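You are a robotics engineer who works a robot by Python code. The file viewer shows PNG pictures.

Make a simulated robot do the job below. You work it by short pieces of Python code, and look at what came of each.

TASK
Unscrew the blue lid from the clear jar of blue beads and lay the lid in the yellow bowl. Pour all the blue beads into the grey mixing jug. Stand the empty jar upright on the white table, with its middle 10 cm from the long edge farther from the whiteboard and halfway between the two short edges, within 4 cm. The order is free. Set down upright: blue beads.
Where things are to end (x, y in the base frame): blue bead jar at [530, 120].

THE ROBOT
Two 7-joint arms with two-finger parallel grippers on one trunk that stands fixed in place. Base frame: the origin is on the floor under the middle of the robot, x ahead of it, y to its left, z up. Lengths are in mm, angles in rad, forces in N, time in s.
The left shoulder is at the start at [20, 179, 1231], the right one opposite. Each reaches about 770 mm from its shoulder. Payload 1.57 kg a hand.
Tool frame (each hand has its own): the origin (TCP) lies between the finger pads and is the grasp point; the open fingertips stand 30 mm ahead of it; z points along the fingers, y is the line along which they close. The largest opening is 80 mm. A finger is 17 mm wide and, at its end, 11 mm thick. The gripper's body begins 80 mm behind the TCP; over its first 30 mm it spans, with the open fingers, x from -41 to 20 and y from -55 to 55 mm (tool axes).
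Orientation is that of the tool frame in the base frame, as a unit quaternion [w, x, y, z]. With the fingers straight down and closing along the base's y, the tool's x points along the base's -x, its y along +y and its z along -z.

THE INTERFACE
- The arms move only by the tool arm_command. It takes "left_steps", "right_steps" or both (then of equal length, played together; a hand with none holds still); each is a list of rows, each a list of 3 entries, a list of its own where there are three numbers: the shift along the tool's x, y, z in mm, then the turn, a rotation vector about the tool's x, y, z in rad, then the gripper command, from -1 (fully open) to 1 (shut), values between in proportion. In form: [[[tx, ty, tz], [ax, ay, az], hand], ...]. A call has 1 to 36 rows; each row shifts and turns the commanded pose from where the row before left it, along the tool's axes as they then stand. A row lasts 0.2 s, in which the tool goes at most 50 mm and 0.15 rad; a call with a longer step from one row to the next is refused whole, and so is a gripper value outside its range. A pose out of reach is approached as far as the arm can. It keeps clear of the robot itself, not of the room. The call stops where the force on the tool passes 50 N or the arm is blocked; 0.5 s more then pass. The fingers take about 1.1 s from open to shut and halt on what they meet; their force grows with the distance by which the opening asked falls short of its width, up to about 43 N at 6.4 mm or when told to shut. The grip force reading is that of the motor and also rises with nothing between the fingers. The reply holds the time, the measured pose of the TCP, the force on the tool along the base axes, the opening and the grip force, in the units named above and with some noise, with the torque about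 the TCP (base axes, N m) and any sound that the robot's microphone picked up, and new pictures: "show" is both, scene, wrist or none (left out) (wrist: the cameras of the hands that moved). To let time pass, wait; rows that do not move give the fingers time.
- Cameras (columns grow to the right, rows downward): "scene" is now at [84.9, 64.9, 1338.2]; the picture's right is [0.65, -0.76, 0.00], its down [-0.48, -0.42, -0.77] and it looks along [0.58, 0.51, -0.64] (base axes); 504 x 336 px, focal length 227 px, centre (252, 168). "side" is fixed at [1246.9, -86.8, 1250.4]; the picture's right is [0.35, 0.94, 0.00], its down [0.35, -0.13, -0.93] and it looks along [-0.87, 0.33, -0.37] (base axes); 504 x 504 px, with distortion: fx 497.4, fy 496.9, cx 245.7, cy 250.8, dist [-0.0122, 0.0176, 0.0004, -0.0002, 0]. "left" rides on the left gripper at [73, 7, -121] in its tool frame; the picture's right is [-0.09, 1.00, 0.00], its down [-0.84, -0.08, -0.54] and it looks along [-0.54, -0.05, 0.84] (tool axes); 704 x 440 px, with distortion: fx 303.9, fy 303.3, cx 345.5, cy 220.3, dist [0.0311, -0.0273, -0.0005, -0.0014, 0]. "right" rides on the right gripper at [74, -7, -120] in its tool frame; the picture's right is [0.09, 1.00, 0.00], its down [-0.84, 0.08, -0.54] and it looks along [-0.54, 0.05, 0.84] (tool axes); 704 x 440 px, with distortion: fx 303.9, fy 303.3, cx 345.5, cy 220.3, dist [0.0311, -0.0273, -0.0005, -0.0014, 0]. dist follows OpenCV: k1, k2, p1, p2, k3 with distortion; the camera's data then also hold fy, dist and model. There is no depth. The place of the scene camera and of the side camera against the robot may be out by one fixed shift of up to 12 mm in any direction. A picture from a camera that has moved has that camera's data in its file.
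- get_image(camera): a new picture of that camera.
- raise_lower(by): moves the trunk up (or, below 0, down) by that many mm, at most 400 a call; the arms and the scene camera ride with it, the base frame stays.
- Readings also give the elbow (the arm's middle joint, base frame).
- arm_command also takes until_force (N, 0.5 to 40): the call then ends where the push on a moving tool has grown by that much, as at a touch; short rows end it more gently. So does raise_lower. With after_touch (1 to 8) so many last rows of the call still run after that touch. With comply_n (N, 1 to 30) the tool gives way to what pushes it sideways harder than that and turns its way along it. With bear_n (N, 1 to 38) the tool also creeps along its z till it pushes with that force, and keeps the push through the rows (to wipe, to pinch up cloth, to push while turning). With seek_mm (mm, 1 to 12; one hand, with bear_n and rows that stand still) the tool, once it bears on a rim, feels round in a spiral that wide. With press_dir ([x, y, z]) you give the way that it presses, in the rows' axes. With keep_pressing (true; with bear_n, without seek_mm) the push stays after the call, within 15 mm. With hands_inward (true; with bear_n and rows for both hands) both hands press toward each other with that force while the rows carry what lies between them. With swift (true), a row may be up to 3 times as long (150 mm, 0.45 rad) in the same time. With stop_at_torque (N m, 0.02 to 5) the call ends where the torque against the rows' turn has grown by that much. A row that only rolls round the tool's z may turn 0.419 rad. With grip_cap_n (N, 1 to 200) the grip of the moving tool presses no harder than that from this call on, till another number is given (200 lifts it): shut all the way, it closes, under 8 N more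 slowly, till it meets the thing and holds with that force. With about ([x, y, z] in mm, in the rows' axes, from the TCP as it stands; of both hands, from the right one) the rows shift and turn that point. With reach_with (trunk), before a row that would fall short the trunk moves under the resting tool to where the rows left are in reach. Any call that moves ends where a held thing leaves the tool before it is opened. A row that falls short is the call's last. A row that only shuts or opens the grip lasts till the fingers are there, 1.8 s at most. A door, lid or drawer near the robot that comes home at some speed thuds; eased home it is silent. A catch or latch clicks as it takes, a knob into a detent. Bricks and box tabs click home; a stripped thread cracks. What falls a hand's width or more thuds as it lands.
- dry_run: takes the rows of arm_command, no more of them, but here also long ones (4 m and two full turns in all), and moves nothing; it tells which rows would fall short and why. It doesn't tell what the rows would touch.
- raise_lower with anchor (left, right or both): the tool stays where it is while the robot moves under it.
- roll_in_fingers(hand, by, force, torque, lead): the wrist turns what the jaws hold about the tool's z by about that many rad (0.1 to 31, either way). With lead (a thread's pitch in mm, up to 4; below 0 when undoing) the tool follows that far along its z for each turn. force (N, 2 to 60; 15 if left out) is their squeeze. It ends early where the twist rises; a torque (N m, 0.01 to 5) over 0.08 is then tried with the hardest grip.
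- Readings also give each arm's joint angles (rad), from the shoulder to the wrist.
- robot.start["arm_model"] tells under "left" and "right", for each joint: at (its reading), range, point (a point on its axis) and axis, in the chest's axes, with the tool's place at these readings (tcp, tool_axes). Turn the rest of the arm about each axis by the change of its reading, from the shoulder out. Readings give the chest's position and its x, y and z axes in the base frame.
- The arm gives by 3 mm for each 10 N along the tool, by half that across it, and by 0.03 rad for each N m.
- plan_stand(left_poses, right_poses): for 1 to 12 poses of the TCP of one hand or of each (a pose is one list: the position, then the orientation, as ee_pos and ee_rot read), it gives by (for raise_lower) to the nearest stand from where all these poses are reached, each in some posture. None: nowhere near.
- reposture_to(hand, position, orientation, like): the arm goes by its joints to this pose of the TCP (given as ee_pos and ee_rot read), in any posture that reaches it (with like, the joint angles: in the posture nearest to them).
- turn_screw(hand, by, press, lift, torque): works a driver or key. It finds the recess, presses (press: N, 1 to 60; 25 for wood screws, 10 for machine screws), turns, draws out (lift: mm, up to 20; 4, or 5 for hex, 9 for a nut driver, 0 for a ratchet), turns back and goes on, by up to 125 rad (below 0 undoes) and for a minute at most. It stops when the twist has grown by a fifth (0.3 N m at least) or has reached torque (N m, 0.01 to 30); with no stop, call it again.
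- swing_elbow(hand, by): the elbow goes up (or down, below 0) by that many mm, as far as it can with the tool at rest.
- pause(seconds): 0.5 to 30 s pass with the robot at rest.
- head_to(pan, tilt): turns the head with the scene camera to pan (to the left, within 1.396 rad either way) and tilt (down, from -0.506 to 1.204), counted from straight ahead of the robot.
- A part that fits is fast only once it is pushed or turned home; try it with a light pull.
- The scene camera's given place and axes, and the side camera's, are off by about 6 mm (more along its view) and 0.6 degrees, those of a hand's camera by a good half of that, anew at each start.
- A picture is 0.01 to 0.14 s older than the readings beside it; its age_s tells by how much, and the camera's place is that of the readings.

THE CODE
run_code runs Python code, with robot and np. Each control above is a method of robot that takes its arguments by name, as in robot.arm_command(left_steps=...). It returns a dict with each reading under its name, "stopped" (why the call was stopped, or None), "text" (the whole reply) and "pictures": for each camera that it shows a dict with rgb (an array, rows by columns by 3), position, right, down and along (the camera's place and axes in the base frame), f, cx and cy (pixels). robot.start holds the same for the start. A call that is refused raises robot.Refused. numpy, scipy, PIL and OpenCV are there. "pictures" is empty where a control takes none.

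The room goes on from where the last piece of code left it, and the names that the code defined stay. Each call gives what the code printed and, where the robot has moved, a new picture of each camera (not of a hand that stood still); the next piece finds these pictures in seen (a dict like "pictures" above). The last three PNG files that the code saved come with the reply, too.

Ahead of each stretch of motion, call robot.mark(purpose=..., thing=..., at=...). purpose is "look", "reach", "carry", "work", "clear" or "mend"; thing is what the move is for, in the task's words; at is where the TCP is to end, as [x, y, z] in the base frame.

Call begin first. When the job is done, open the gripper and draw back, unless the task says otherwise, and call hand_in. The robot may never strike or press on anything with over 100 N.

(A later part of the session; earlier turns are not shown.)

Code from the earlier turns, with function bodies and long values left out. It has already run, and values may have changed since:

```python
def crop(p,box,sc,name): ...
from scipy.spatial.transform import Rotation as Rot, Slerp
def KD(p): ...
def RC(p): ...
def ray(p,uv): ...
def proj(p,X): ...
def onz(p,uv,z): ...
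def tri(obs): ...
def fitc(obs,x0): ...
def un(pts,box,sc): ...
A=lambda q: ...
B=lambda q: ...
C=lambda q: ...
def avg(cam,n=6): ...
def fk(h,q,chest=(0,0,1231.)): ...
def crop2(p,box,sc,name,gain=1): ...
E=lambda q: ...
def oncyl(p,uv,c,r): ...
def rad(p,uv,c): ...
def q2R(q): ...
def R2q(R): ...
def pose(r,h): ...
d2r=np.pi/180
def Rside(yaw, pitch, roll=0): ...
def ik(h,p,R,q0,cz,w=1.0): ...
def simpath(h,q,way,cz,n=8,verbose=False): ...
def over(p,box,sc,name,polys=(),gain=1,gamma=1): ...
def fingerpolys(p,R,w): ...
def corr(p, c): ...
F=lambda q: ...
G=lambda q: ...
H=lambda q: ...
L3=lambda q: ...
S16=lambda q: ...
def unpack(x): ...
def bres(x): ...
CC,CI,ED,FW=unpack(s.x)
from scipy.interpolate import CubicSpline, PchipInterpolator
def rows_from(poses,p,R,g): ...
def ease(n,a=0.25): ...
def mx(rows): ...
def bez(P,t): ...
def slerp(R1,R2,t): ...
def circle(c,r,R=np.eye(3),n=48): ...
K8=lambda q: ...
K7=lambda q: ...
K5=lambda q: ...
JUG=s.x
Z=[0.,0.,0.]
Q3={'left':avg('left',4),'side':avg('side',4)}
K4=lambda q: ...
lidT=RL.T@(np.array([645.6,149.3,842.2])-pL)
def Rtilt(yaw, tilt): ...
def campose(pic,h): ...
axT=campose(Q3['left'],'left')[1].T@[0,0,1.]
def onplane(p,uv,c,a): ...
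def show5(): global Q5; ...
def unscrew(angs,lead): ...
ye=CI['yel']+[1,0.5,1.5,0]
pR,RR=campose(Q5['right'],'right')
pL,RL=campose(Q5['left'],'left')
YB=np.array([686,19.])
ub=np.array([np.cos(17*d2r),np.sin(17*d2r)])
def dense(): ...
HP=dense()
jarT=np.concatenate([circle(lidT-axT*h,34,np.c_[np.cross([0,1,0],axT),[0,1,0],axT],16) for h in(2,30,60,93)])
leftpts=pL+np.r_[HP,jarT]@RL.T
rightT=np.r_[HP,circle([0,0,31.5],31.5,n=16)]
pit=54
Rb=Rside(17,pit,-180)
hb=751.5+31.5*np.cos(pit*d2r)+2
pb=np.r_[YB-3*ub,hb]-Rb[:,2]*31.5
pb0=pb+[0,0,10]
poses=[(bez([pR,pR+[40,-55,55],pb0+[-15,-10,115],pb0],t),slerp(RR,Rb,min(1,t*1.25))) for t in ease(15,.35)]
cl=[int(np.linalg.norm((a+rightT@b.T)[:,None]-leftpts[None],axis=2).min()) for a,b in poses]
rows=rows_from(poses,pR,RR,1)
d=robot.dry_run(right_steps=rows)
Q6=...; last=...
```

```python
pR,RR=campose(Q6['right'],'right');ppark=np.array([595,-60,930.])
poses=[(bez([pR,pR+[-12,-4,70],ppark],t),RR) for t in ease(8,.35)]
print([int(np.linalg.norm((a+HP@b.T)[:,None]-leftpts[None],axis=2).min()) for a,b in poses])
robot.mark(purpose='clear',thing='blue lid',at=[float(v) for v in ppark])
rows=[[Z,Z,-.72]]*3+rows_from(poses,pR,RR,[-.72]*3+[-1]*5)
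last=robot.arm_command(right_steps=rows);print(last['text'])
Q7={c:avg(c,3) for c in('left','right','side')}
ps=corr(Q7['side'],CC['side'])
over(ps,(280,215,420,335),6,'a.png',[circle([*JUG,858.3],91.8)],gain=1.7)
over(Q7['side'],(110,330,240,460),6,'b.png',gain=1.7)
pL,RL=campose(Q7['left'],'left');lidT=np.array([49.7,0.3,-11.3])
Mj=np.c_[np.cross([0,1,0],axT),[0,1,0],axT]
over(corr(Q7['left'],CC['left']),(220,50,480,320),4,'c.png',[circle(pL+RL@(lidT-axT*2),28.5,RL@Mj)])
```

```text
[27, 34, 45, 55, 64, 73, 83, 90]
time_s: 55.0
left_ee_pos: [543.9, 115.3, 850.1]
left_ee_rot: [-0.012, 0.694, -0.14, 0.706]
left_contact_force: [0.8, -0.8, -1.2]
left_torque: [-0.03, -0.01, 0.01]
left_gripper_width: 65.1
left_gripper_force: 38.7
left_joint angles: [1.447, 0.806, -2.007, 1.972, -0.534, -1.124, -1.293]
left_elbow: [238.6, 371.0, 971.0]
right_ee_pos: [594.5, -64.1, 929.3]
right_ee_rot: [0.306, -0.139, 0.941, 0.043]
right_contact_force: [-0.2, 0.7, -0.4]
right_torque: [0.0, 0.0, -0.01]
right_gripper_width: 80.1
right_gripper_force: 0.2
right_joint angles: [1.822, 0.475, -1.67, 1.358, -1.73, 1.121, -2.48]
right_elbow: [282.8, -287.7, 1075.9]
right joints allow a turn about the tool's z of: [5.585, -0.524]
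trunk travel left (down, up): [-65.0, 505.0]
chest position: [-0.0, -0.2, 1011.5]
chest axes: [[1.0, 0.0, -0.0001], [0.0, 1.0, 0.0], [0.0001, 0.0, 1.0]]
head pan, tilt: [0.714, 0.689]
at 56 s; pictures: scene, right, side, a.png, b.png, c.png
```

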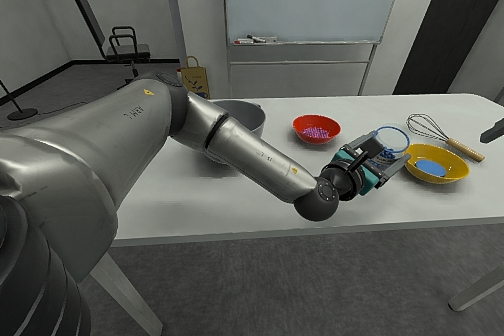

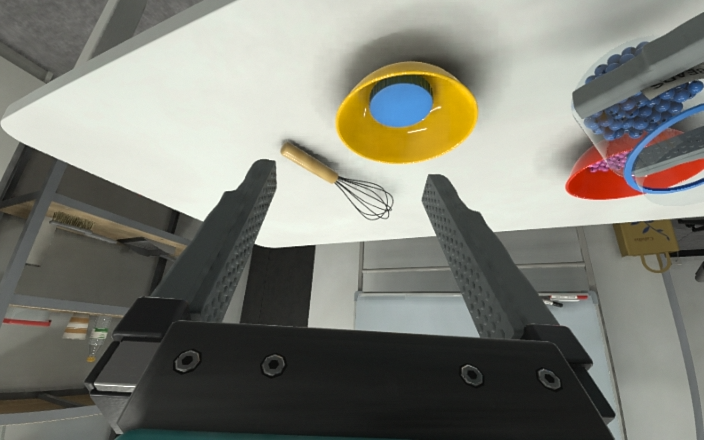

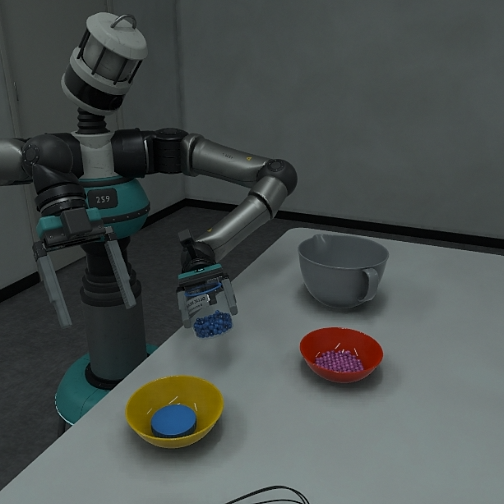

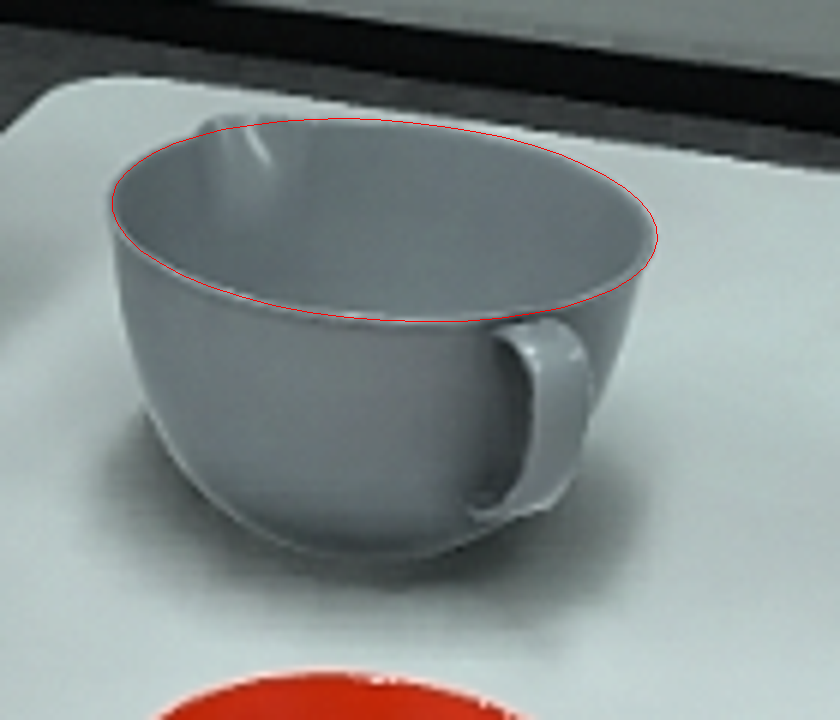

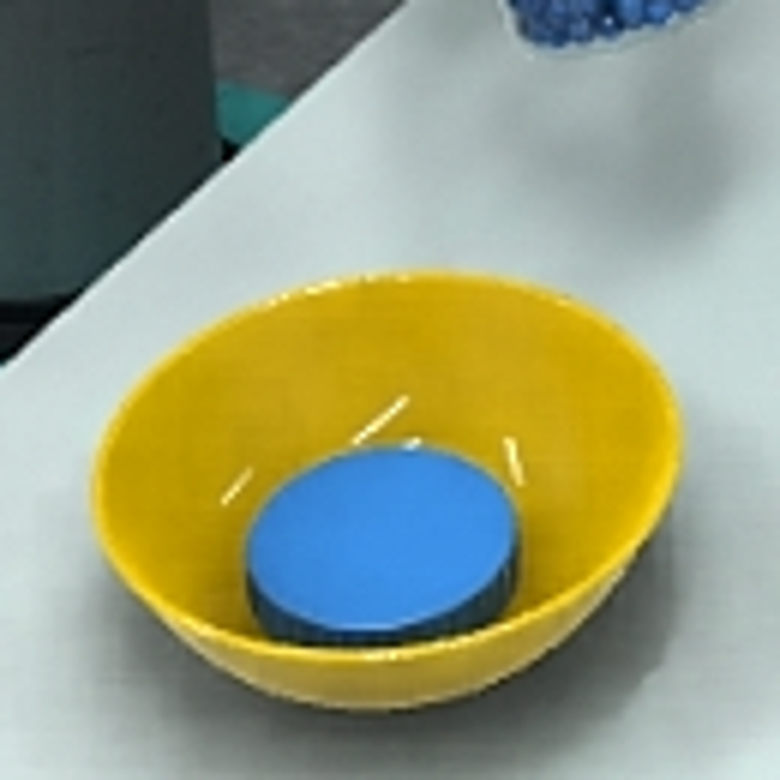

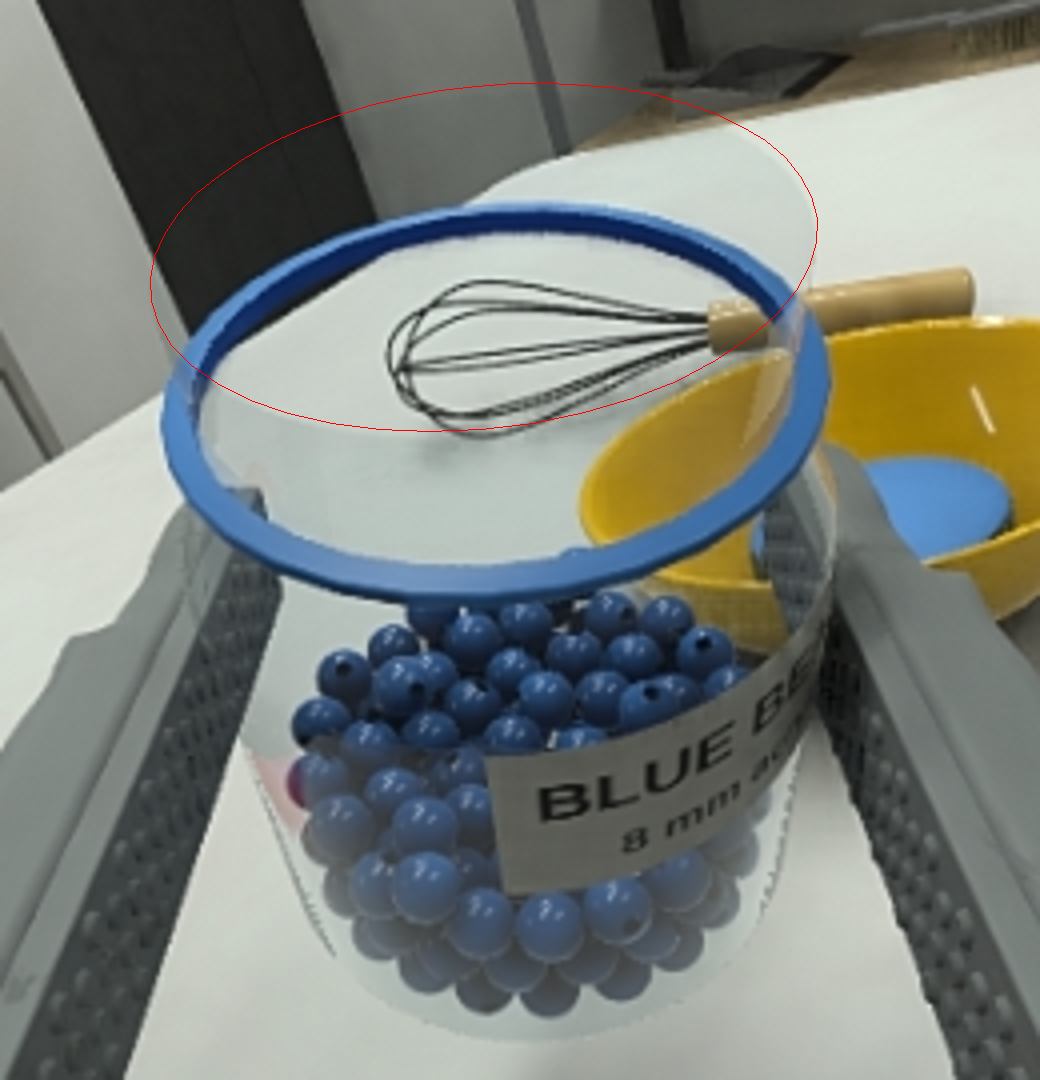

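```python
from scipy.spatial import cKDTree
def jugcloud(c,zr=860.):
    P=[circle([*c,z],r,n=120) for z,r in zip(np.linspace(zr,752,14),np.interp(np.linspace(0,1,14),[0,.5,.8,1],[92,84,68,42]))]
    for k,z in enumerate((zr,zr-10,zr-20)):
        P.append([[c[0]-(108-5*k-abs(y)*.7),c[1]+y,z] for y in np.linspace(-26,26,14)])
    P.append([[c[0]+x,c[1]+y,zr-3] for x in(95,105,115,125) for y in(-10,0,10)])
    return cKDTree(np.concatenate(P))
mouthT=lidT-axT*2
jarT=np.concatenate([circle(lidT-axT*h,r,Mj,24) for h,r in((2,28.5),(15,31.5),(28,34),(40,34),(52,34),(64,34),(76,34),(85,34),(93,34))])
ALL=np.r_[HP,jarT]
def pourpose(c,yaw,phi,liph):
    beta=np.interp(phi,[0,100,150,170],[16,16,10,6]);R=Rside(yaw,beta,-phi);a=R@axT
    dn=np.array([0,0,-1.])+a*a[2];dn/=np.linalg.norm(dn)
    f=np.array([np.cos(yaw*d2r),np.sin(yaw*d2r),0]);l=np.array([-f[1],f[0],0])
    lip=np.r_[c,860+liph]-l*np.interp(phi,[60,100,150],[14,16,20])-f*6
    return lip-(R@mouthT+27*dn),R
PH=[45,60,70,80,90,100,110,130,150,170];LH=[82,64,51,37,24,13,6,2,2,6]
tree=jugcloud(JUG)
for yaw in(25,35,45):
    print('yaw',yaw)
    for phi,lh in zip(PH,LH):
        p,R=pourpose(JUG,yaw,phi,lh)
        print('  ',phi,'tilt',round(np.degrees(np.arccos((R@axT)[2]))),p.round(),'hand',tree.query(p+HP@R.T)[0].min().round(),'jar',tree.query(p+jarT@R.T)[0].min().round())
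    way=[('phi%d'%f,*pourpose(JUG,yaw,f,np.interp(f,PH,LH))) for f in(45,90,120,150)]
    simpath('left',np.array(last['left_joint angles']),way,1011.5,n=5)
    print(robot.dry_run(left_steps=rows_from([w[1:] for w in way],pL,RL,1))['text'])
```

```text
yaw 25
   45 tilt 43 [453. 376. 925.] hand 31.0 jar 19.0
   60 tilt 57 [456. 375. 921.] hand 31.0 jar 11.0
   70 tilt 67 [458. 376. 917.] hand 23.0 jar 9.0
   80 tilt 76 [459. 378. 912.] hand 16.0 jar 10.0
   90 tilt 86 [459. 381. 908.] hand 12.0 jar 11.0
   100 tilt 95 [458. 385. 905.] hand 9.0 jar 13.0
   110 tilt 104 [456. 390. 905.] hand 7.0 jar 18.0
   130 tilt 123 [448. 402. 912.] hand 15.0 jar 36.0
   150 tilt 141 [437. 412. 918.] hand 28.0 jar 49.0
   170 tilt 156 [423. 416. 923.] hand 39.0 jar 41.0
phi45 [ 1.7   1.5  -1.83  2.33  0.18 -1.25 -0.78] worst 0.0 end 0.0 elbow [  68.  468. 1011.] wrist [270. 291. 983.]
phi90 [ 1.67  1.49 -1.86  2.28  0.13 -1.21  0.06] worst 0.0 end 0.0 elbow [  71.  467. 1008.] wrist [276. 296. 966.]
phi120 [ 1.65  1.55 -1.87  2.28  0.05 -1.16  0.6 ] worst 0.0 end 0.0 elbow [  55.  470. 1006.] wrist [268. 310. 959.]
phi150 [ 1.64  1.64 -1.88  2.31 -0.05 -1.11  1.15] worst 0.0 end 0.0 elbow [  28.  472. 1004.] wrist [250. 324. 954.]
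every row is in reach
yaw 35
   45 tilt 43 [463. 381. 925.] hand 31.0 jar 19.0
   60 tilt 57 [467. 381. 921.] hand 31.0 jar 11.0
   70 tilt 67 [468. 382. 917.] hand 23.0 jar 9.0
   80 tilt 76 [469. 384. 912.] hand 16.0 jar 10.0
   90 tilt 86 [468. 387. 908.] hand 11.0 jar 11.0
   100 tilt 95 [467. 392. 905.] hand 9.0 jar 13.0
   110 tilt 104 [464. 396. 905.] hand 7.0 jar 18.0
   130 tilt 123 [454. 406. 912.] hand 15.0 jar 36.0
   150 tilt 141 [442. 414. 918.] hand 30.0 jar 49.0
   170 tilt 156 [427. 416. 923.] hand 41.0 jar 41.0
phi45 [ 1.7   1.35 -1.82  2.25  0.21 -1.48 -0.69] worst 0.0 end 0.0 elbow [ 110.  458. 1016.] wrist [298. 266. 983.]
phi90 [ 1.65  1.35 -1.84  2.22  0.16 -1.45  0.13] worst 0.0 end 0.0 elbow [ 112.  457. 1011.] wrist [303. 272. 966.]
phi120 [ 1.63  1.4  -1.85  2.24  0.09 -1.42  0.67] worst 0.0 end 0.0 elbow [  95.  462. 1009.] wrist [292. 284. 959.]
phi150 [ 1.62  1.49 -1.86  2.29 -0.   -1.4   1.2 ] worst 0.0 end 0.0 elbow [  70.  467. 1006.] wrist [272. 295. 954.]
every row is in reach
yaw 45
   45 tilt 43 [472. 389. 925.] hand 31.0 jar 19.0
   60 tilt 57 [476. 389. 921.] hand 31.0 jar 10.0
   70 tilt 67 [477. 390. 917.] hand 23.0 jar 9.0
   80 tilt 76 [477. 392. 912.] hand 16.0 jar 11.0
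   90 tilt 86 [476. 395. 908.] hand 11.0 jar 11.0
   100 tilt 95 [474. 399. 905.] hand 9.0 jar 13.0
   110 tilt 104 [470. 403. 905.] hand 7.0 jar 18.0
   130 tilt 123 [460. 411. 912.] hand 15.0 jar 36.0
   150 tilt 141 [446. 417. 918.] hand 30.0 jar 49.0
   170 tilt 156 [431. 416. 923.] hand 41.0 jar 41.0
phi45 [ 1.68  1.21 -1.81  2.15  0.26 -1.67 -0.62] worst 0.0 end 0.0 elbow [ 148.  442. 1019.] wrist [330. 246. 983.]
phi90 [ 1.64  1.21 -1.82  2.11  0.22 -1.63  0.19] worst 0.0 end 0.0 elbow [ 147.  443. 1013.] wrist [334. 253. 966.]
phi120 [ 1.62  1.27 -1.82  2.15  0.15 -1.62  0.72] worst 0.0 end 0.0 elbow [ 132.  449. 1010.] wrist [321. 263. 959.]
phi150 [ 1.6   1.35 -1.83  2.22  0.06 -1.64  1.25] worst 0.0 end 0.0 elbow [ 111.  457. 1007.] wrist [299. 271. 954.]
every row is in reach
at 61 s; pictures: scene, side
```

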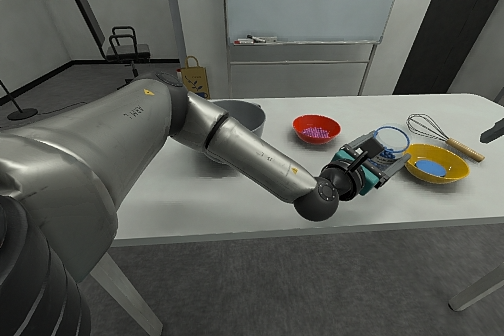

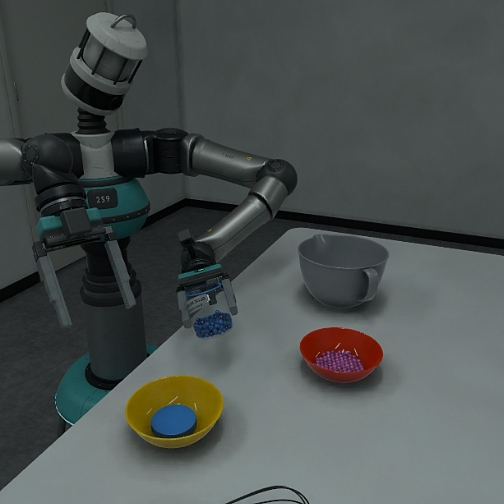

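```python
LH=[85,69,56,42,29,19,12,5,3,6];YP=32
p45,R45=pourpose(JUG,YP,45,LH[0])
poses=[]
for t in ease(18,.35):
    Rm=slerp(RL,Rside(YP,16),t)@Rot.from_euler('z',-45*d2r*max(0,(t-.45)/.55)**1.6).as_matrix()
    poses.append((bez([pL,pL+[-10,70,75],p45+[30,-100,12],p45],t),Rm))
cl=[int(tree.query(a+ALL@b.T)[0].min()) for a,b in poses];print(cl,[int(np.degrees(np.arccos((b@axT)[2]))) for a,b in poses])
rows=rows_from(poses,pL,RL,1);d=robot.dry_run(left_steps=rows);print(mx(rows),d['text'])
if min(cl)>=15 and d['text'].startswith('every') and mx(rows)[1]<.15:
    robot.mark(purpose='carry',thing='jar of blue beads',at=[float(v) for v in p45])
    last=robot.arm_command(left_steps=rows);print(last['text'])
    Q8={c:avg(c,3) for c in('left','scene','side')}
    pol=[circle([*JUG,859],91.8)]
    over(corr(Q8['side'],CC['side']),(260,170,420,330),6,'a.png',pol,gain=1.7)
    over(corr(Q8['left'],CC['left']),(0,0,704,440),2,'b.png',pol+[circle([*JUG,751],42)])
```

```text
[150, 146, 140, 133, 124, 113, 100, 88, 78, 69, 57, 40, 26, 18, 17, 19, 20, 21] [19, 19, 18, 17, 16, 14, 13, 11, 9, 7, 8, 13, 21, 27, 33, 38, 41, 42]
(np.float64(24.0), np.float64(0.16)) every row is in reach
at 64 s; pictures: scene, side
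```

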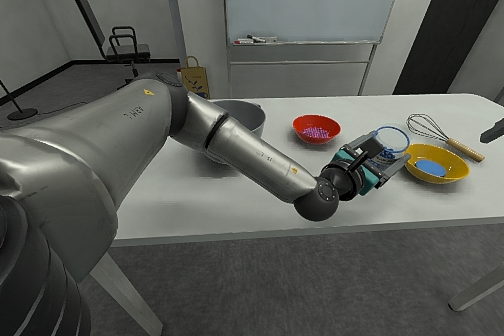

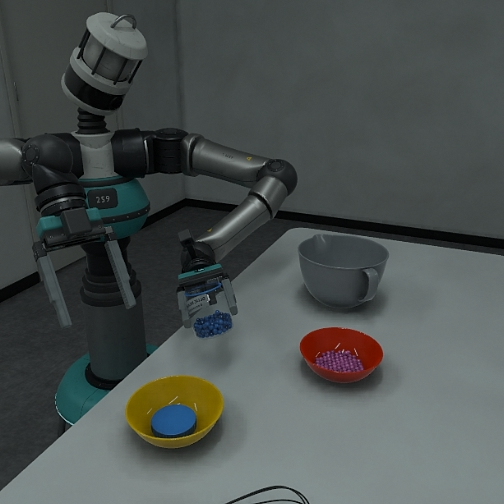

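```python
poses=[]
for t in ease(20,.35):
    Rm=slerp(RL,Rside(YP,16),t)@Rot.from_euler('z',-45*d2r*max(0,(t-.35)/.65)**1.5).as_matrix()
    poses.append((bez([pL,pL+[-10,70,75],p45+[30,-100,20],p45],t),Rm))
cl=[int(tree.query(a+ALL@b.T)[0].min()) for a,b in poses];print(cl)
rows=rows_from(poses,pL,RL,1);d=robot.dry_run(left_steps=rows);print(mx(rows),d['text'])
if min(cl)>=15 and d['text'].startswith('every') and mx(rows)[1]<.15:
    robot.mark(purpose='carry',thing='jar of blue beads',at=[float(v) for v in p45])
    last=robot.arm_command(left_steps=rows);print(last['text'])
    Q8={c:avg(c,3) for c in('left','scene','side')}
    pol=[circle([*JUG,859],91.8)]
    over(corr(Q8['side'],CC['side']),(260,170,420,330),6,'a.png',pol,gain=1.7)
    over(corr(Q8['left'],CC['left']),(0,0,704,440),2,'b.png',pol+[circle([*JUG,751],42)])
```

```text
[150, 147, 142, 136, 128, 120, 110, 98, 89, 80, 72, 64, 49, 34, 24, 18, 18, 19, 20, 21]
(np.float64(21.7), np.float64(0.135)) every row is in reach
time_s: 71.7
left_ee_pos: [460.0, 380.0, 927.3]
left_ee_rot: [0.068, 0.625, 0.498, 0.597]
left_contact_force: [-0.9, 0.5, -1.8]
left_torque: [0.02, -0.01, 0.02]
left_gripper_width: 65.1
left_gripper_force: 38.3
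left_joint angles: [1.557, 1.401, -1.662, 2.278, 0.204, -1.422, -0.747]
left_elbow: [95.6, 461.5, 1008.3]
right_ee_pos: [594.6, -63.8, 928.8]
right_ee_rot: [0.306, -0.139, 0.941, 0.043]
right_contact_force: [-1.2, 0.6, -0.1]
right_torque: [0.0, 0.0, -0.06]
right_gripper_width: 80.1
right_gripper_force: 0.0
right_joint angles: [1.822, 0.473, -1.67, 1.356, -1.73, 1.121, -2.48]
right_elbow: [282.8, -287.7, 1075.9]
left joints allow a turn about the tool's z of: [2.269, -3.84]
trunk travel left (down, up): [-65.0, 505.0]
chest position: [-0.0, -0.2, 1011.4]
chest axes: [[1.0, 0.0, -0.0001], [0.0, 1.0, 0.0], [0.0001, 0.0, 1.0]]
head pan, tilt: [0.714, 0.689]
at 73 s; pictures: scene, left, side, a.png, b.png
```

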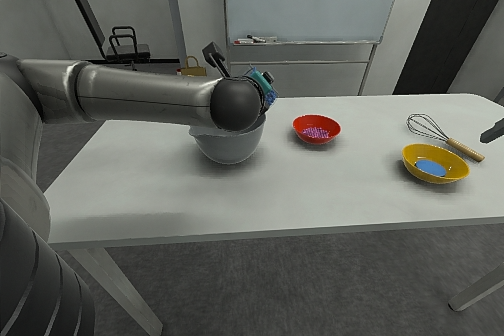

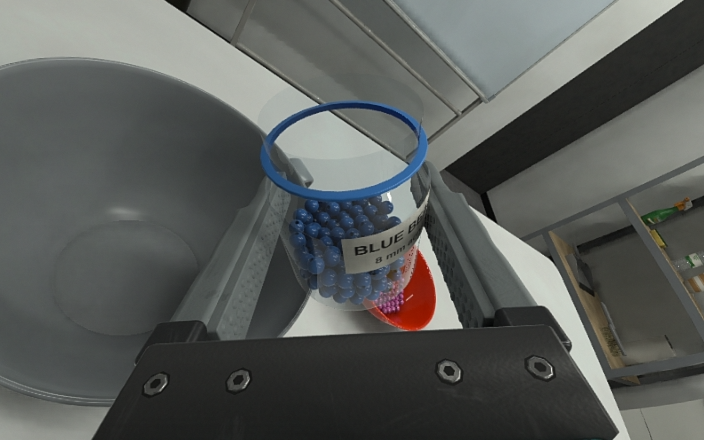

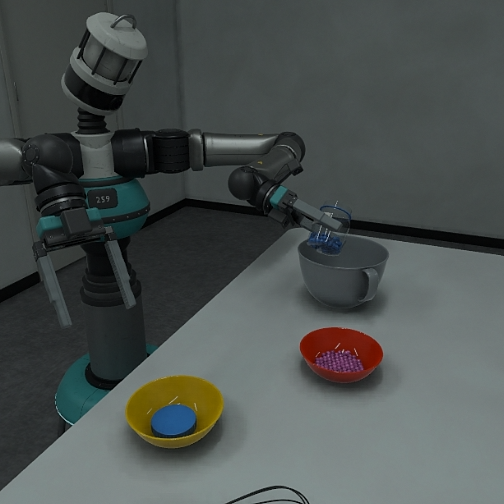

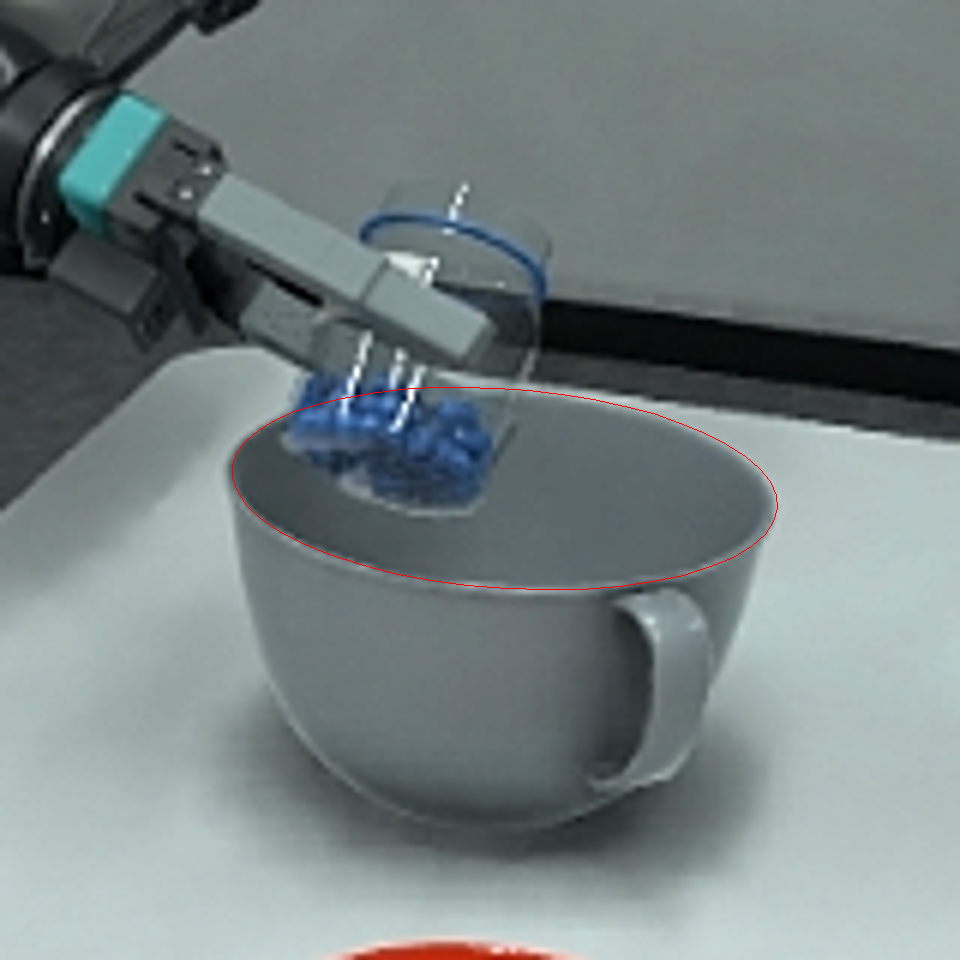

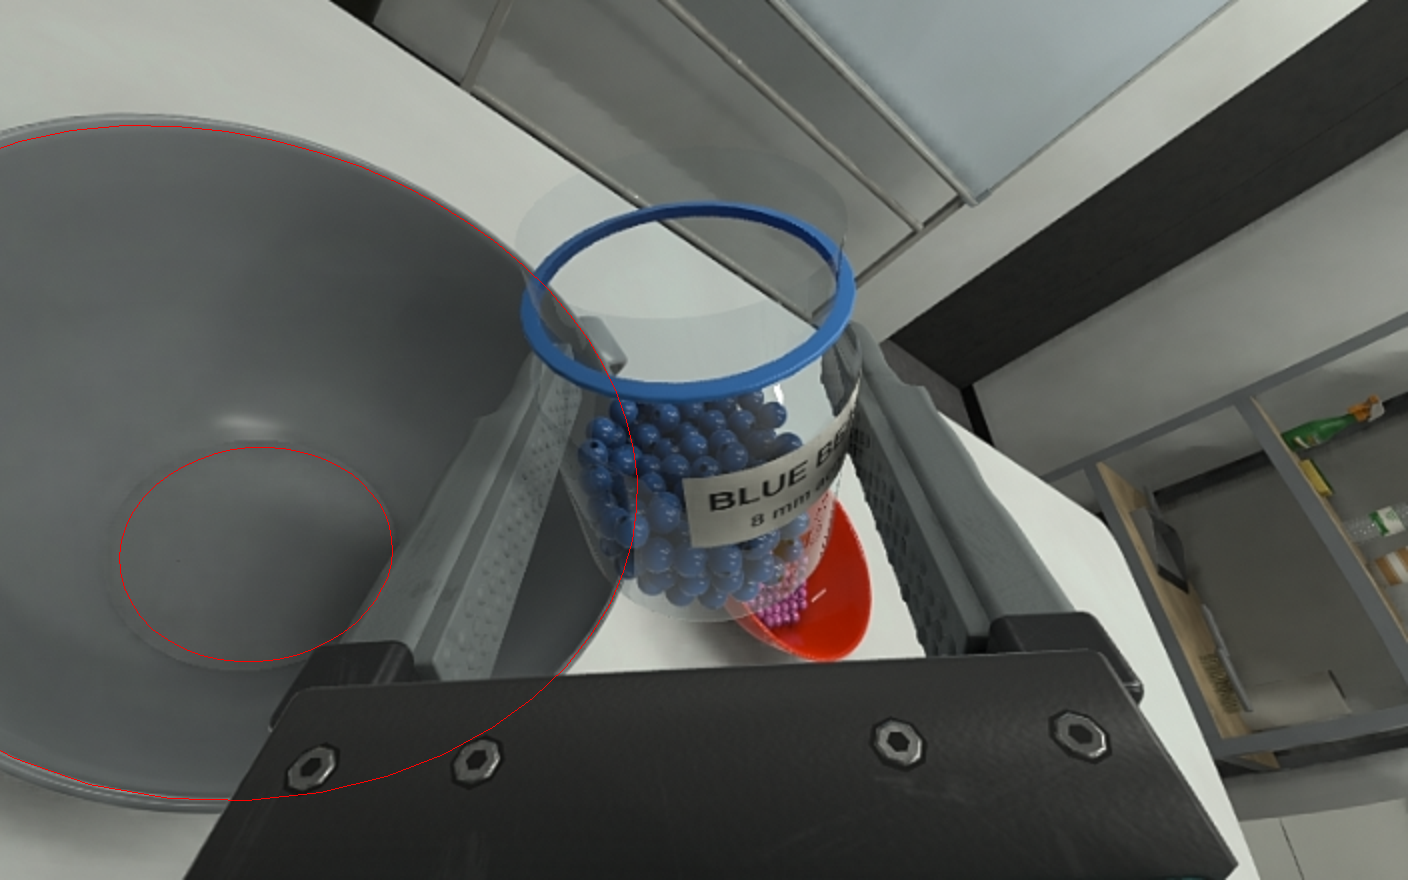

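```python
pL,RL=campose(Q8['left'],'left');print(pL,p45)
lh=PchipInterpolator(PH,np.array(LH)+1.5)
phis=np.r_[48,53,59,64,68,np.linspace(71,114,31)]
poses=[pourpose(JUG,YP,f,float(lh(f))) for f in phis]
print(min(tree.query(a+ALL@b.T)[0].min() for a,b in poses))
rows=rows_from(poses,pL,RL,1);print(mx(rows))
robot.mark(purpose='work',thing='blue beads',at=[float(v) for v in pourpose(JUG,YP,150,4.5)[0]])
last=robot.arm_command(left_steps=rows);print(last['text']);cmdL=poses[-1]
Q9={c:avg(c,1) for c in('left','side')}
over(Q9['side'],(260,170,420,330),6,'a.png',gain=1.7)
over(Q9['left'],(0,0,704,440),2,'b.png',gamma=.8)
```

```text
[460.747 380.482 927.104] [459.893 379.607 927.774]
7.787906787168238
(np.float64(2.3), np.float64(0.105))
time_s: 80.5
left_ee_pos: [459.2, 395.1, 914.1]
left_ee_rot: [0.406, 0.232, 0.753, 0.462]
left_contact_force: [-0.5, -0.4, -0.5]
left_torque: [-0.03, 0.02, -0.02]
left_gripper_width: 64.8
left_gripper_force: 38.1
left_joint angles: [1.429, 1.443, -1.607, 2.258, 0.098, -1.351, 0.497]
left_elbow: [82.1, 466.3, 1000.2]
right_ee_pos: [594.4, -63.7, 928.9]
right_ee_rot: [0.306, -0.139, 0.941, 0.043]
right_contact_force: [1.0, 0.3, 0.0]
right_torque: [-0.01, 0.01, 0.01]
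right_gripper_width: 80.1
right_gripper_force: 0.1
right_joint angles: [1.82, 0.473, -1.67, 1.358, -1.73, 1.121, -2.48]
right_elbow: [282.8, -287.7, 1075.9]
left joints allow a turn about the tool's z of: [3.491, -2.443]
trunk travel left (down, up): [-65.0, 505.0]
chest position: [-0.1, -0.1, 1011.9]
chest axes: [[1.0, 0.0, 0.0], [0.0, 1.0, -0.0001], [0.0, 0.0001, 1.0]]
head pan, tilt: [0.714, 0.689]
at 81 s; pictures: scene, left, side, a.png, b.png
```

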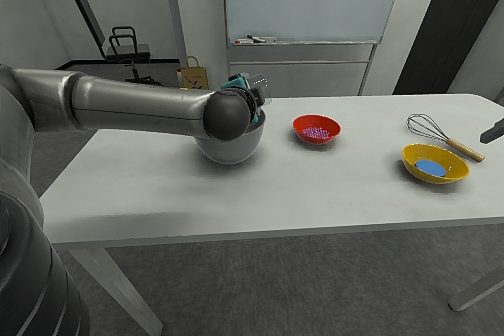

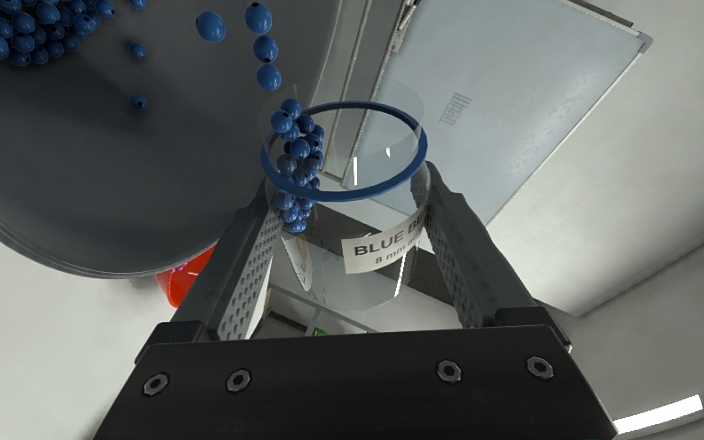

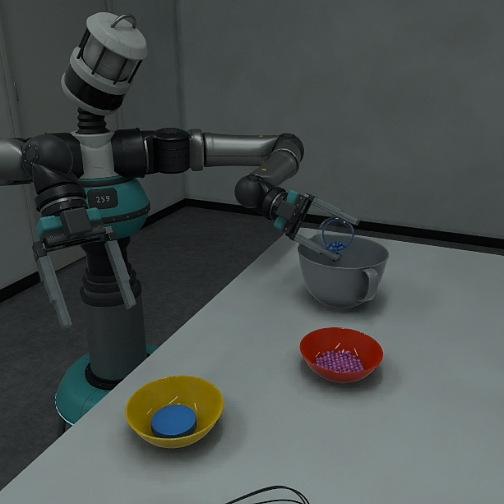

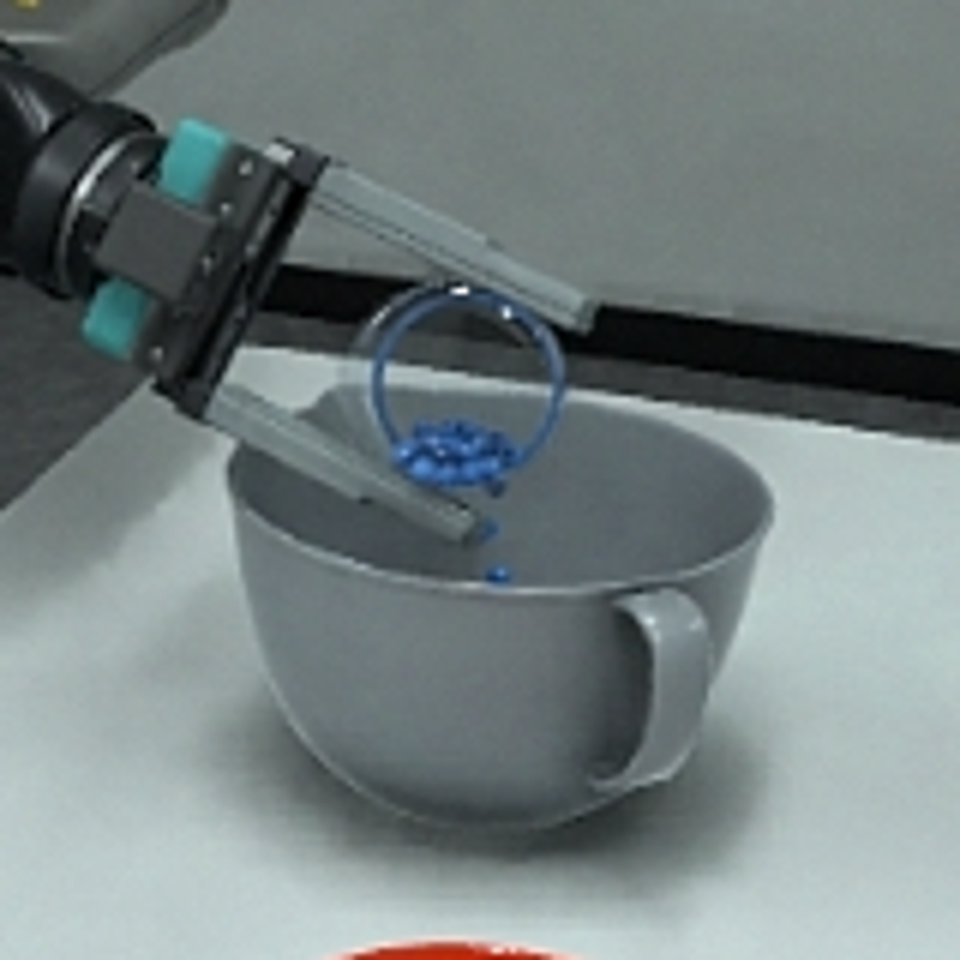

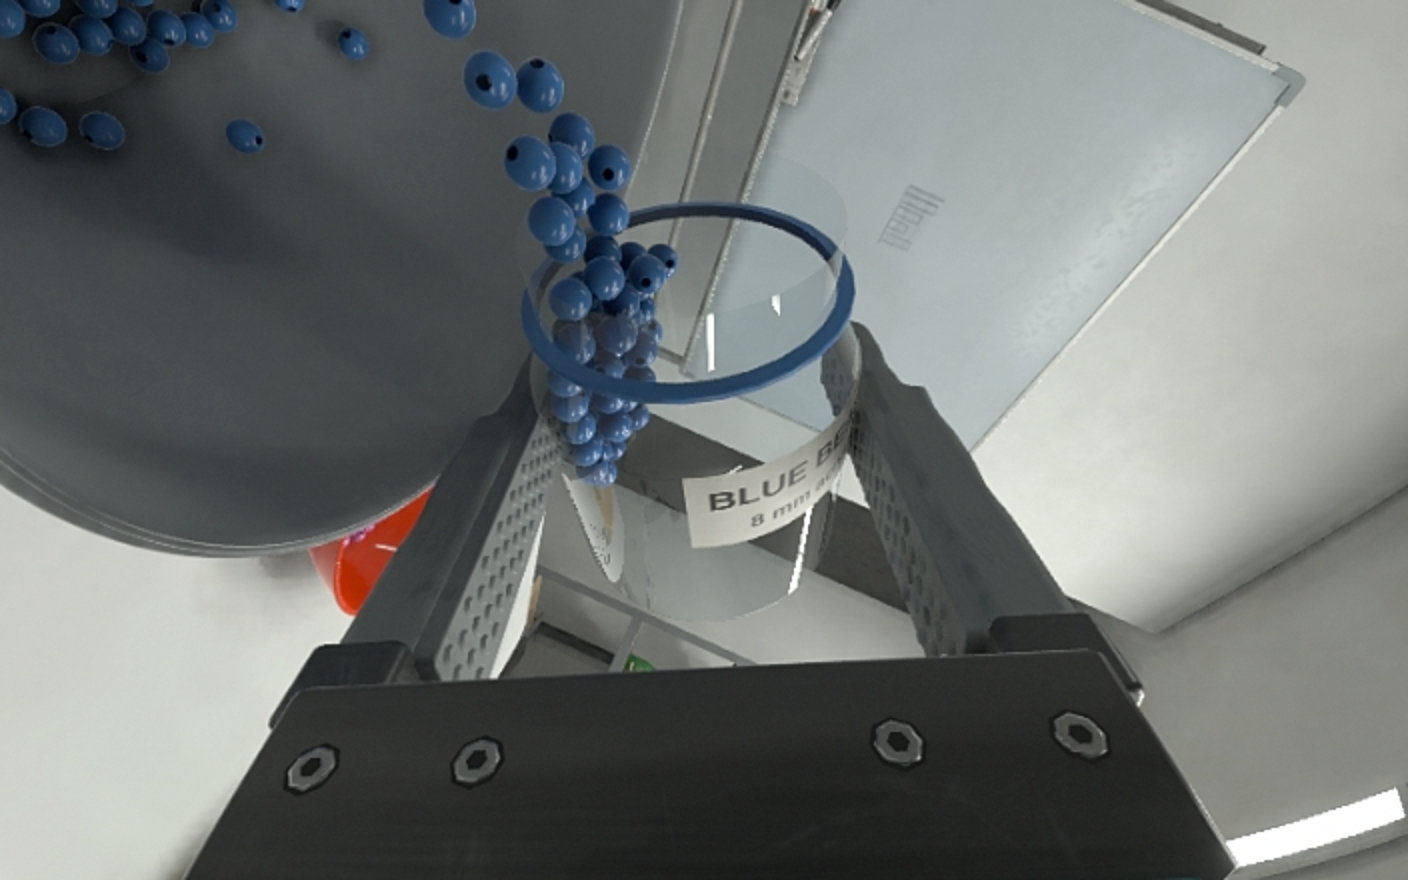

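```python
phis=np.r_[np.linspace(115,126,10),128,131,134,138,142,145,147,148]
poses=[pourpose(JUG,YP,f,float(lh(f))+min(3,(f-114)*.6)) for f in phis]
cl=[tree.query(a+ALL@b.T)[0] for a,b in poses];print([int(c.min()) for c in cl],ALL[cl[0].argmin()],ALL[cl[8].argmin()])
if min(c.min() for c in cl)>7:
    robot.mark(purpose='work',thing='blue beads',at=[float(v) for v in poses[-1][0]])
    last=robot.arm_command(left_steps=rows_from(poses,*cmdL,1)+[[Z,Z,1]]*4);print(last['text']);cmdL=poses[-1]
Q9={c:avg(c,1) for c in('left','side')}
over(Q9['side'],(260,170,420,330),6,'a.png',gain=1.7)
over(Q9['left'],(0,0,704,440),2,'b.png',gamma=.8)
```

```text
[9, 10, 11, 13, 14, 14, 15, 16, 17, 18, 20, 23, 24, 25, 28, 30, 31, 32] [ -9. -50.  30.] [ -9. -50.  30.]
time_s: 85.4
left_ee_pos: [441.2, 411.4, 922.3]
left_ee_rot: [0.546, 0.0, 0.767, 0.338]
left_contact_force: [-0.2, 0.3, 0.1]
left_mean force: [0.31, -0.39, -0.22]
left_torque: [0.01, -0.01, -0.01]
left_gripper_width: 64.8
left_gripper_force: 37.9
left_joint angles: [1.36, 1.536, -1.569, 2.306, -0.002, -1.314, 1.126]
left_elbow: [56.1, 465.6, 1004.2]
right_ee_pos: [594.5, -63.8, 928.9]
right_ee_rot: [0.306, -0.139, 0.941, 0.043]
right_contact_force: [0.0, 0.1, 0.6]
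right_mean force: [-0.42, 0.03, -0.08]
right_torque: [-0.01, -0.03, -0.01]
right_gripper_width: 80.1
right_gripper_force: 0.0
right_joint angles: [1.82, 0.473, -1.67, 1.358, -1.73, 1.121, -2.48]
right_elbow: [282.8, -287.7, 1075.9]
left joints allow a turn about the tool's z of: [4.014, -1.745]
trunk travel left (down, up): [-65.0, 505.0]
chest position: [-0.1, -0.2, 1011.9]
chest axes: [[1.0, 0.0, 0.0], [0.0, 1.0, 0.0], [0.0, 0.0, 1.0]]
head pan, tilt: [0.714, 0.689]
at 85 s; pictures: scene, left, side, a.png, b.png
```

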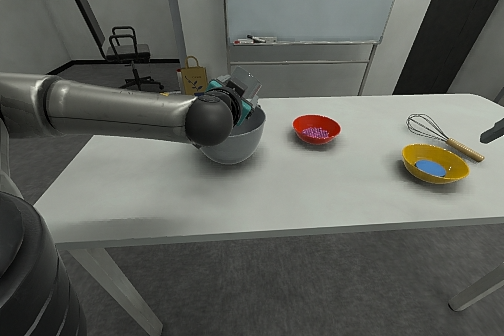

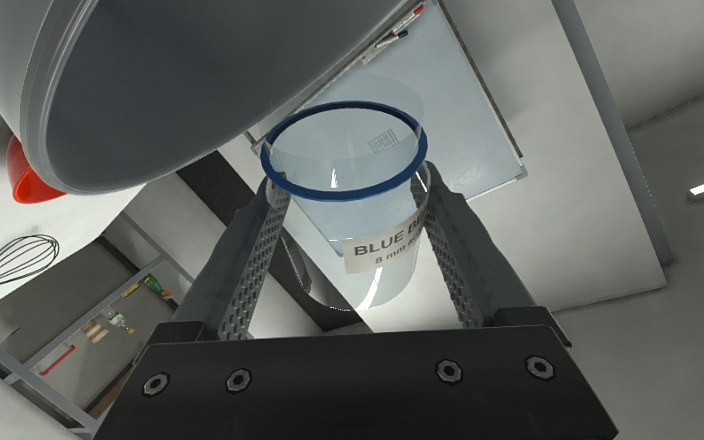

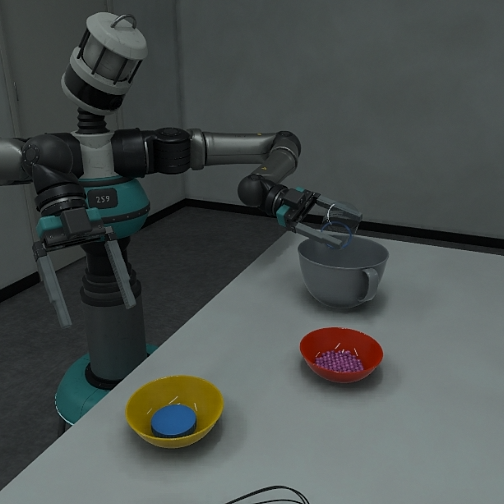

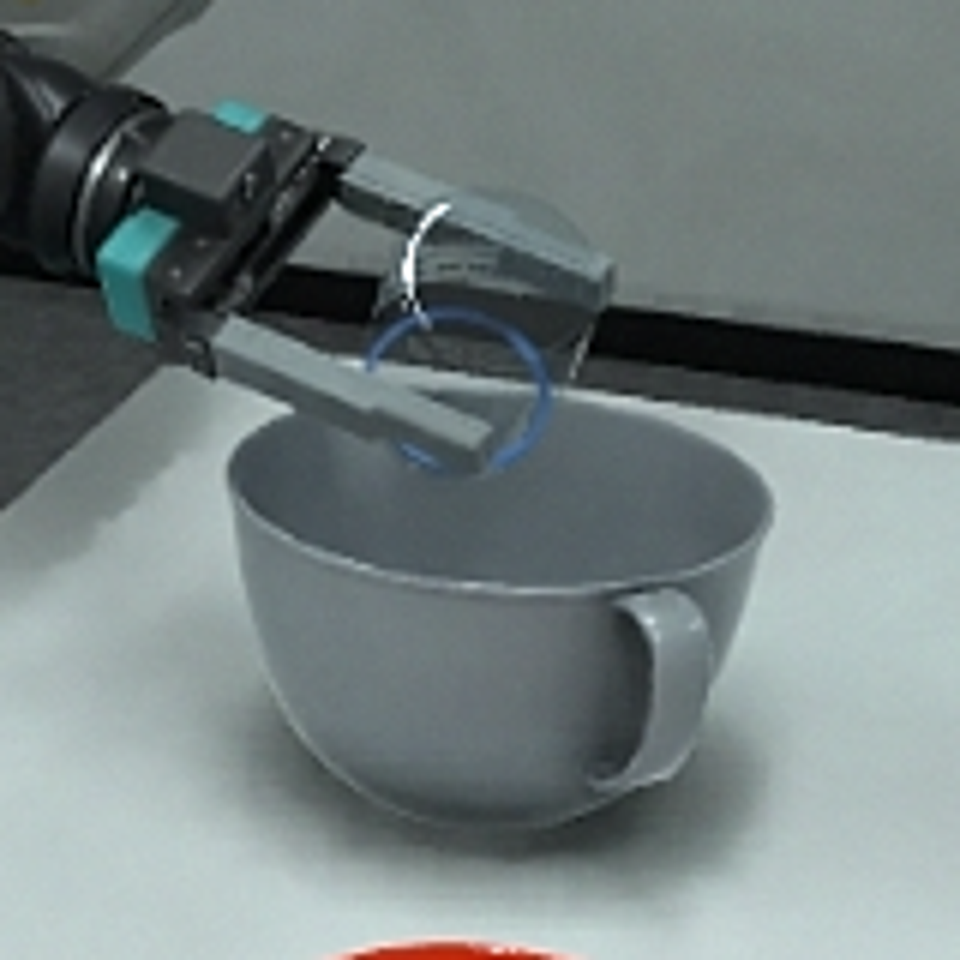

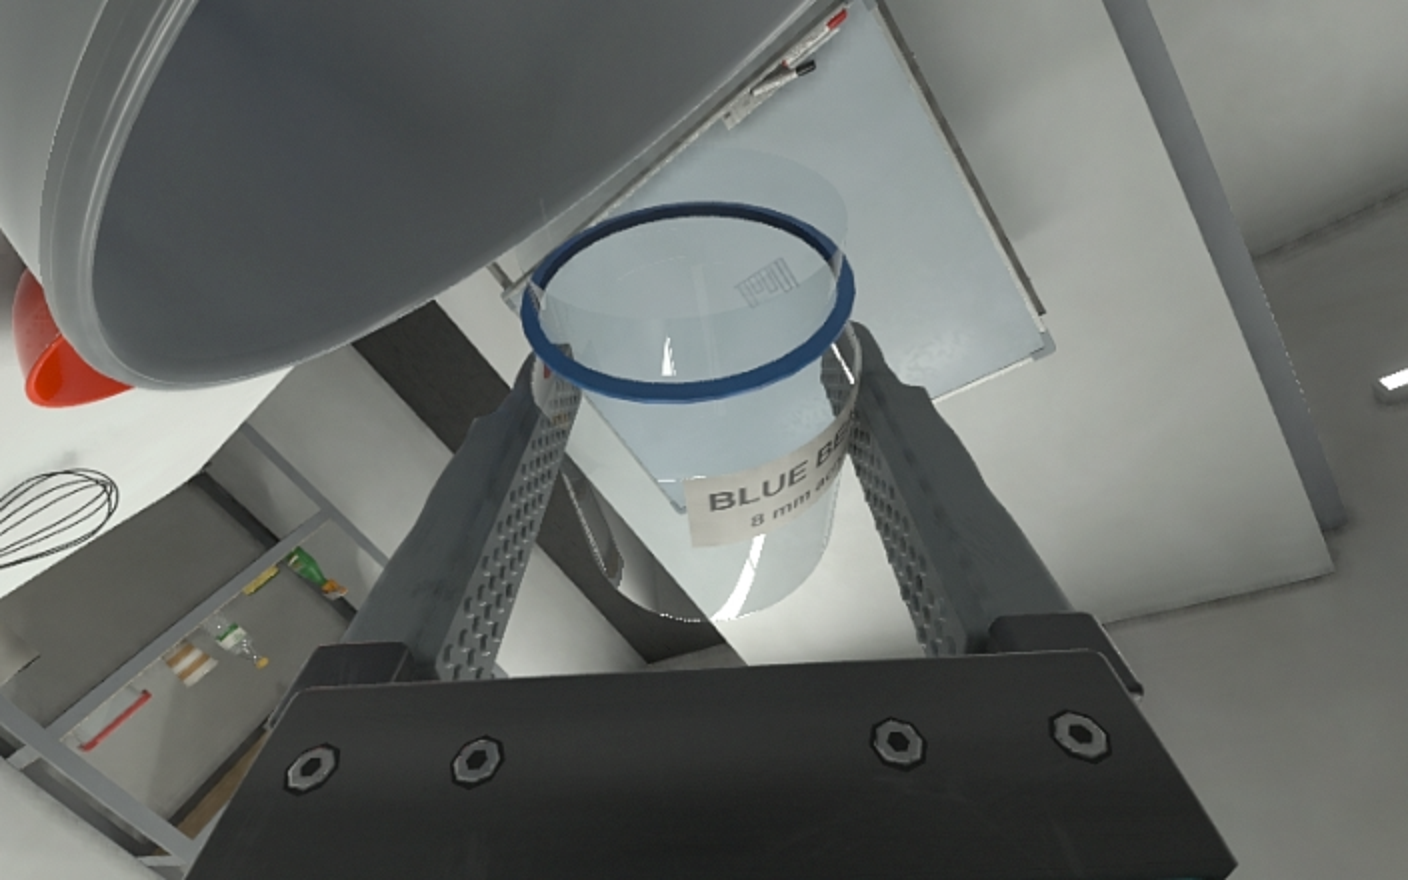

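```python
p3,R3=campose(Q3['left'],'left');print(p3)
Rf=Rot.from_euler('z',-8*d2r).as_matrix()@R3
off=Rf@lidT;pf=np.array([530-off[0],120-off[1],p3[2]]);pf0=pf+[0,0,8];print(pf)
pL,RL=campose(Q9['left'],'left')
pm=np.array([466,358,950.]);Rm=Rside(28,16,-45)
pa=[(bez([pL,pL+[5,-10,28],pm],t),slerp(RL,Rm,t)) for t in ease(16,.2)]
pb_=[(bez([pm,pm+[40,-110,10],pf0+[0,15,120],pf0],t),slerp(Rm,Rf,min(1,t*1.3))) for t in ease(17,.3)]
cl=[int(tree.query(a+ALL@b.T)[0].min()) for a,b in pa+pb_];print(cl)
ra=rows_from(pa,pL,RL,1);rb=rows_from(pb_,pm,Rm,1);d=robot.dry_run(left_steps=ra+rb);print(mx(ra+rb),d['text'])
if min(cl)>=18 and d['text'].startswith('every') and mx(ra+rb)[1]<.15:
    robot.mark(purpose='carry',thing='empty jar',at=[float(v) for v in pf])
    last=robot.arm_command(left_steps=ra,show='wrist');Q10=last['pictures'];over(Q10['left'],(0,0,704,440),2,'a.png',gamma=.8)
    if not last['stopped']: last=robot.arm_command(left_steps=rb)
    print(last['text'])
```

```text
[641.054 149.484 791.863]
[527.402 120.239 791.863]
[30, 31, 33, 34, 35, 35, 36, 37, 39, 41, 41, 39, 37, 36, 36, 36, 36, 39, 46, 50, 62, 79, 95, 110, 121, 129, 136, 142, 153, 159, 163, 165, 166]
(np.float64(26.0), np.float64(0.137)) every row is in reach
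time_s: 92.7
left_ee_pos: [527.3, 122.3, 798.4]
left_ee_rot: [0.014, 0.797, -0.018, 0.604]
left_contact_force: [0.4, -0.3, -0.2]
left_torque: [0.04, -0.02, -0.01]
left_gripper_width: 64.8
left_gripper_force: 38.0
left_joint angles: [1.379, 0.789, -1.899, 2.026, -0.173, -1.206, -1.295]
left_elbow: [235.5, 364.8, 957.3]
right_ee_pos: [594.5, -63.7, 928.8]
right_ee_rot: [0.306, -0.139, 0.941, 0.043]
right_contact_force: [-0.6, -0.2, 1.0]
right_torque: [-0.01, 0.02, -0.02]
right_gripper_width: 80.1
right_gripper_force: 0.0
right_joint angles: [1.827, 0.471, -1.669, 1.353, -1.724, 1.124, -2.484]
right_elbow: [285.4, -286.0, 1075.3]
left joints allow a turn about the tool's z of: [2.269, -5.76]
trunk travel left (down, up): [-65.0, 505.0]
chest position: [0.6, -0.5, 1008.2]
chest axes: [[1.0, 0.0, -0.0001], [0.0, 1.0, 0.0], [0.0001, 0.0, 1.0]]
head pan, tilt: [0.714, 0.689]
at 93 s; pictures: scene, left, side, a.png
```

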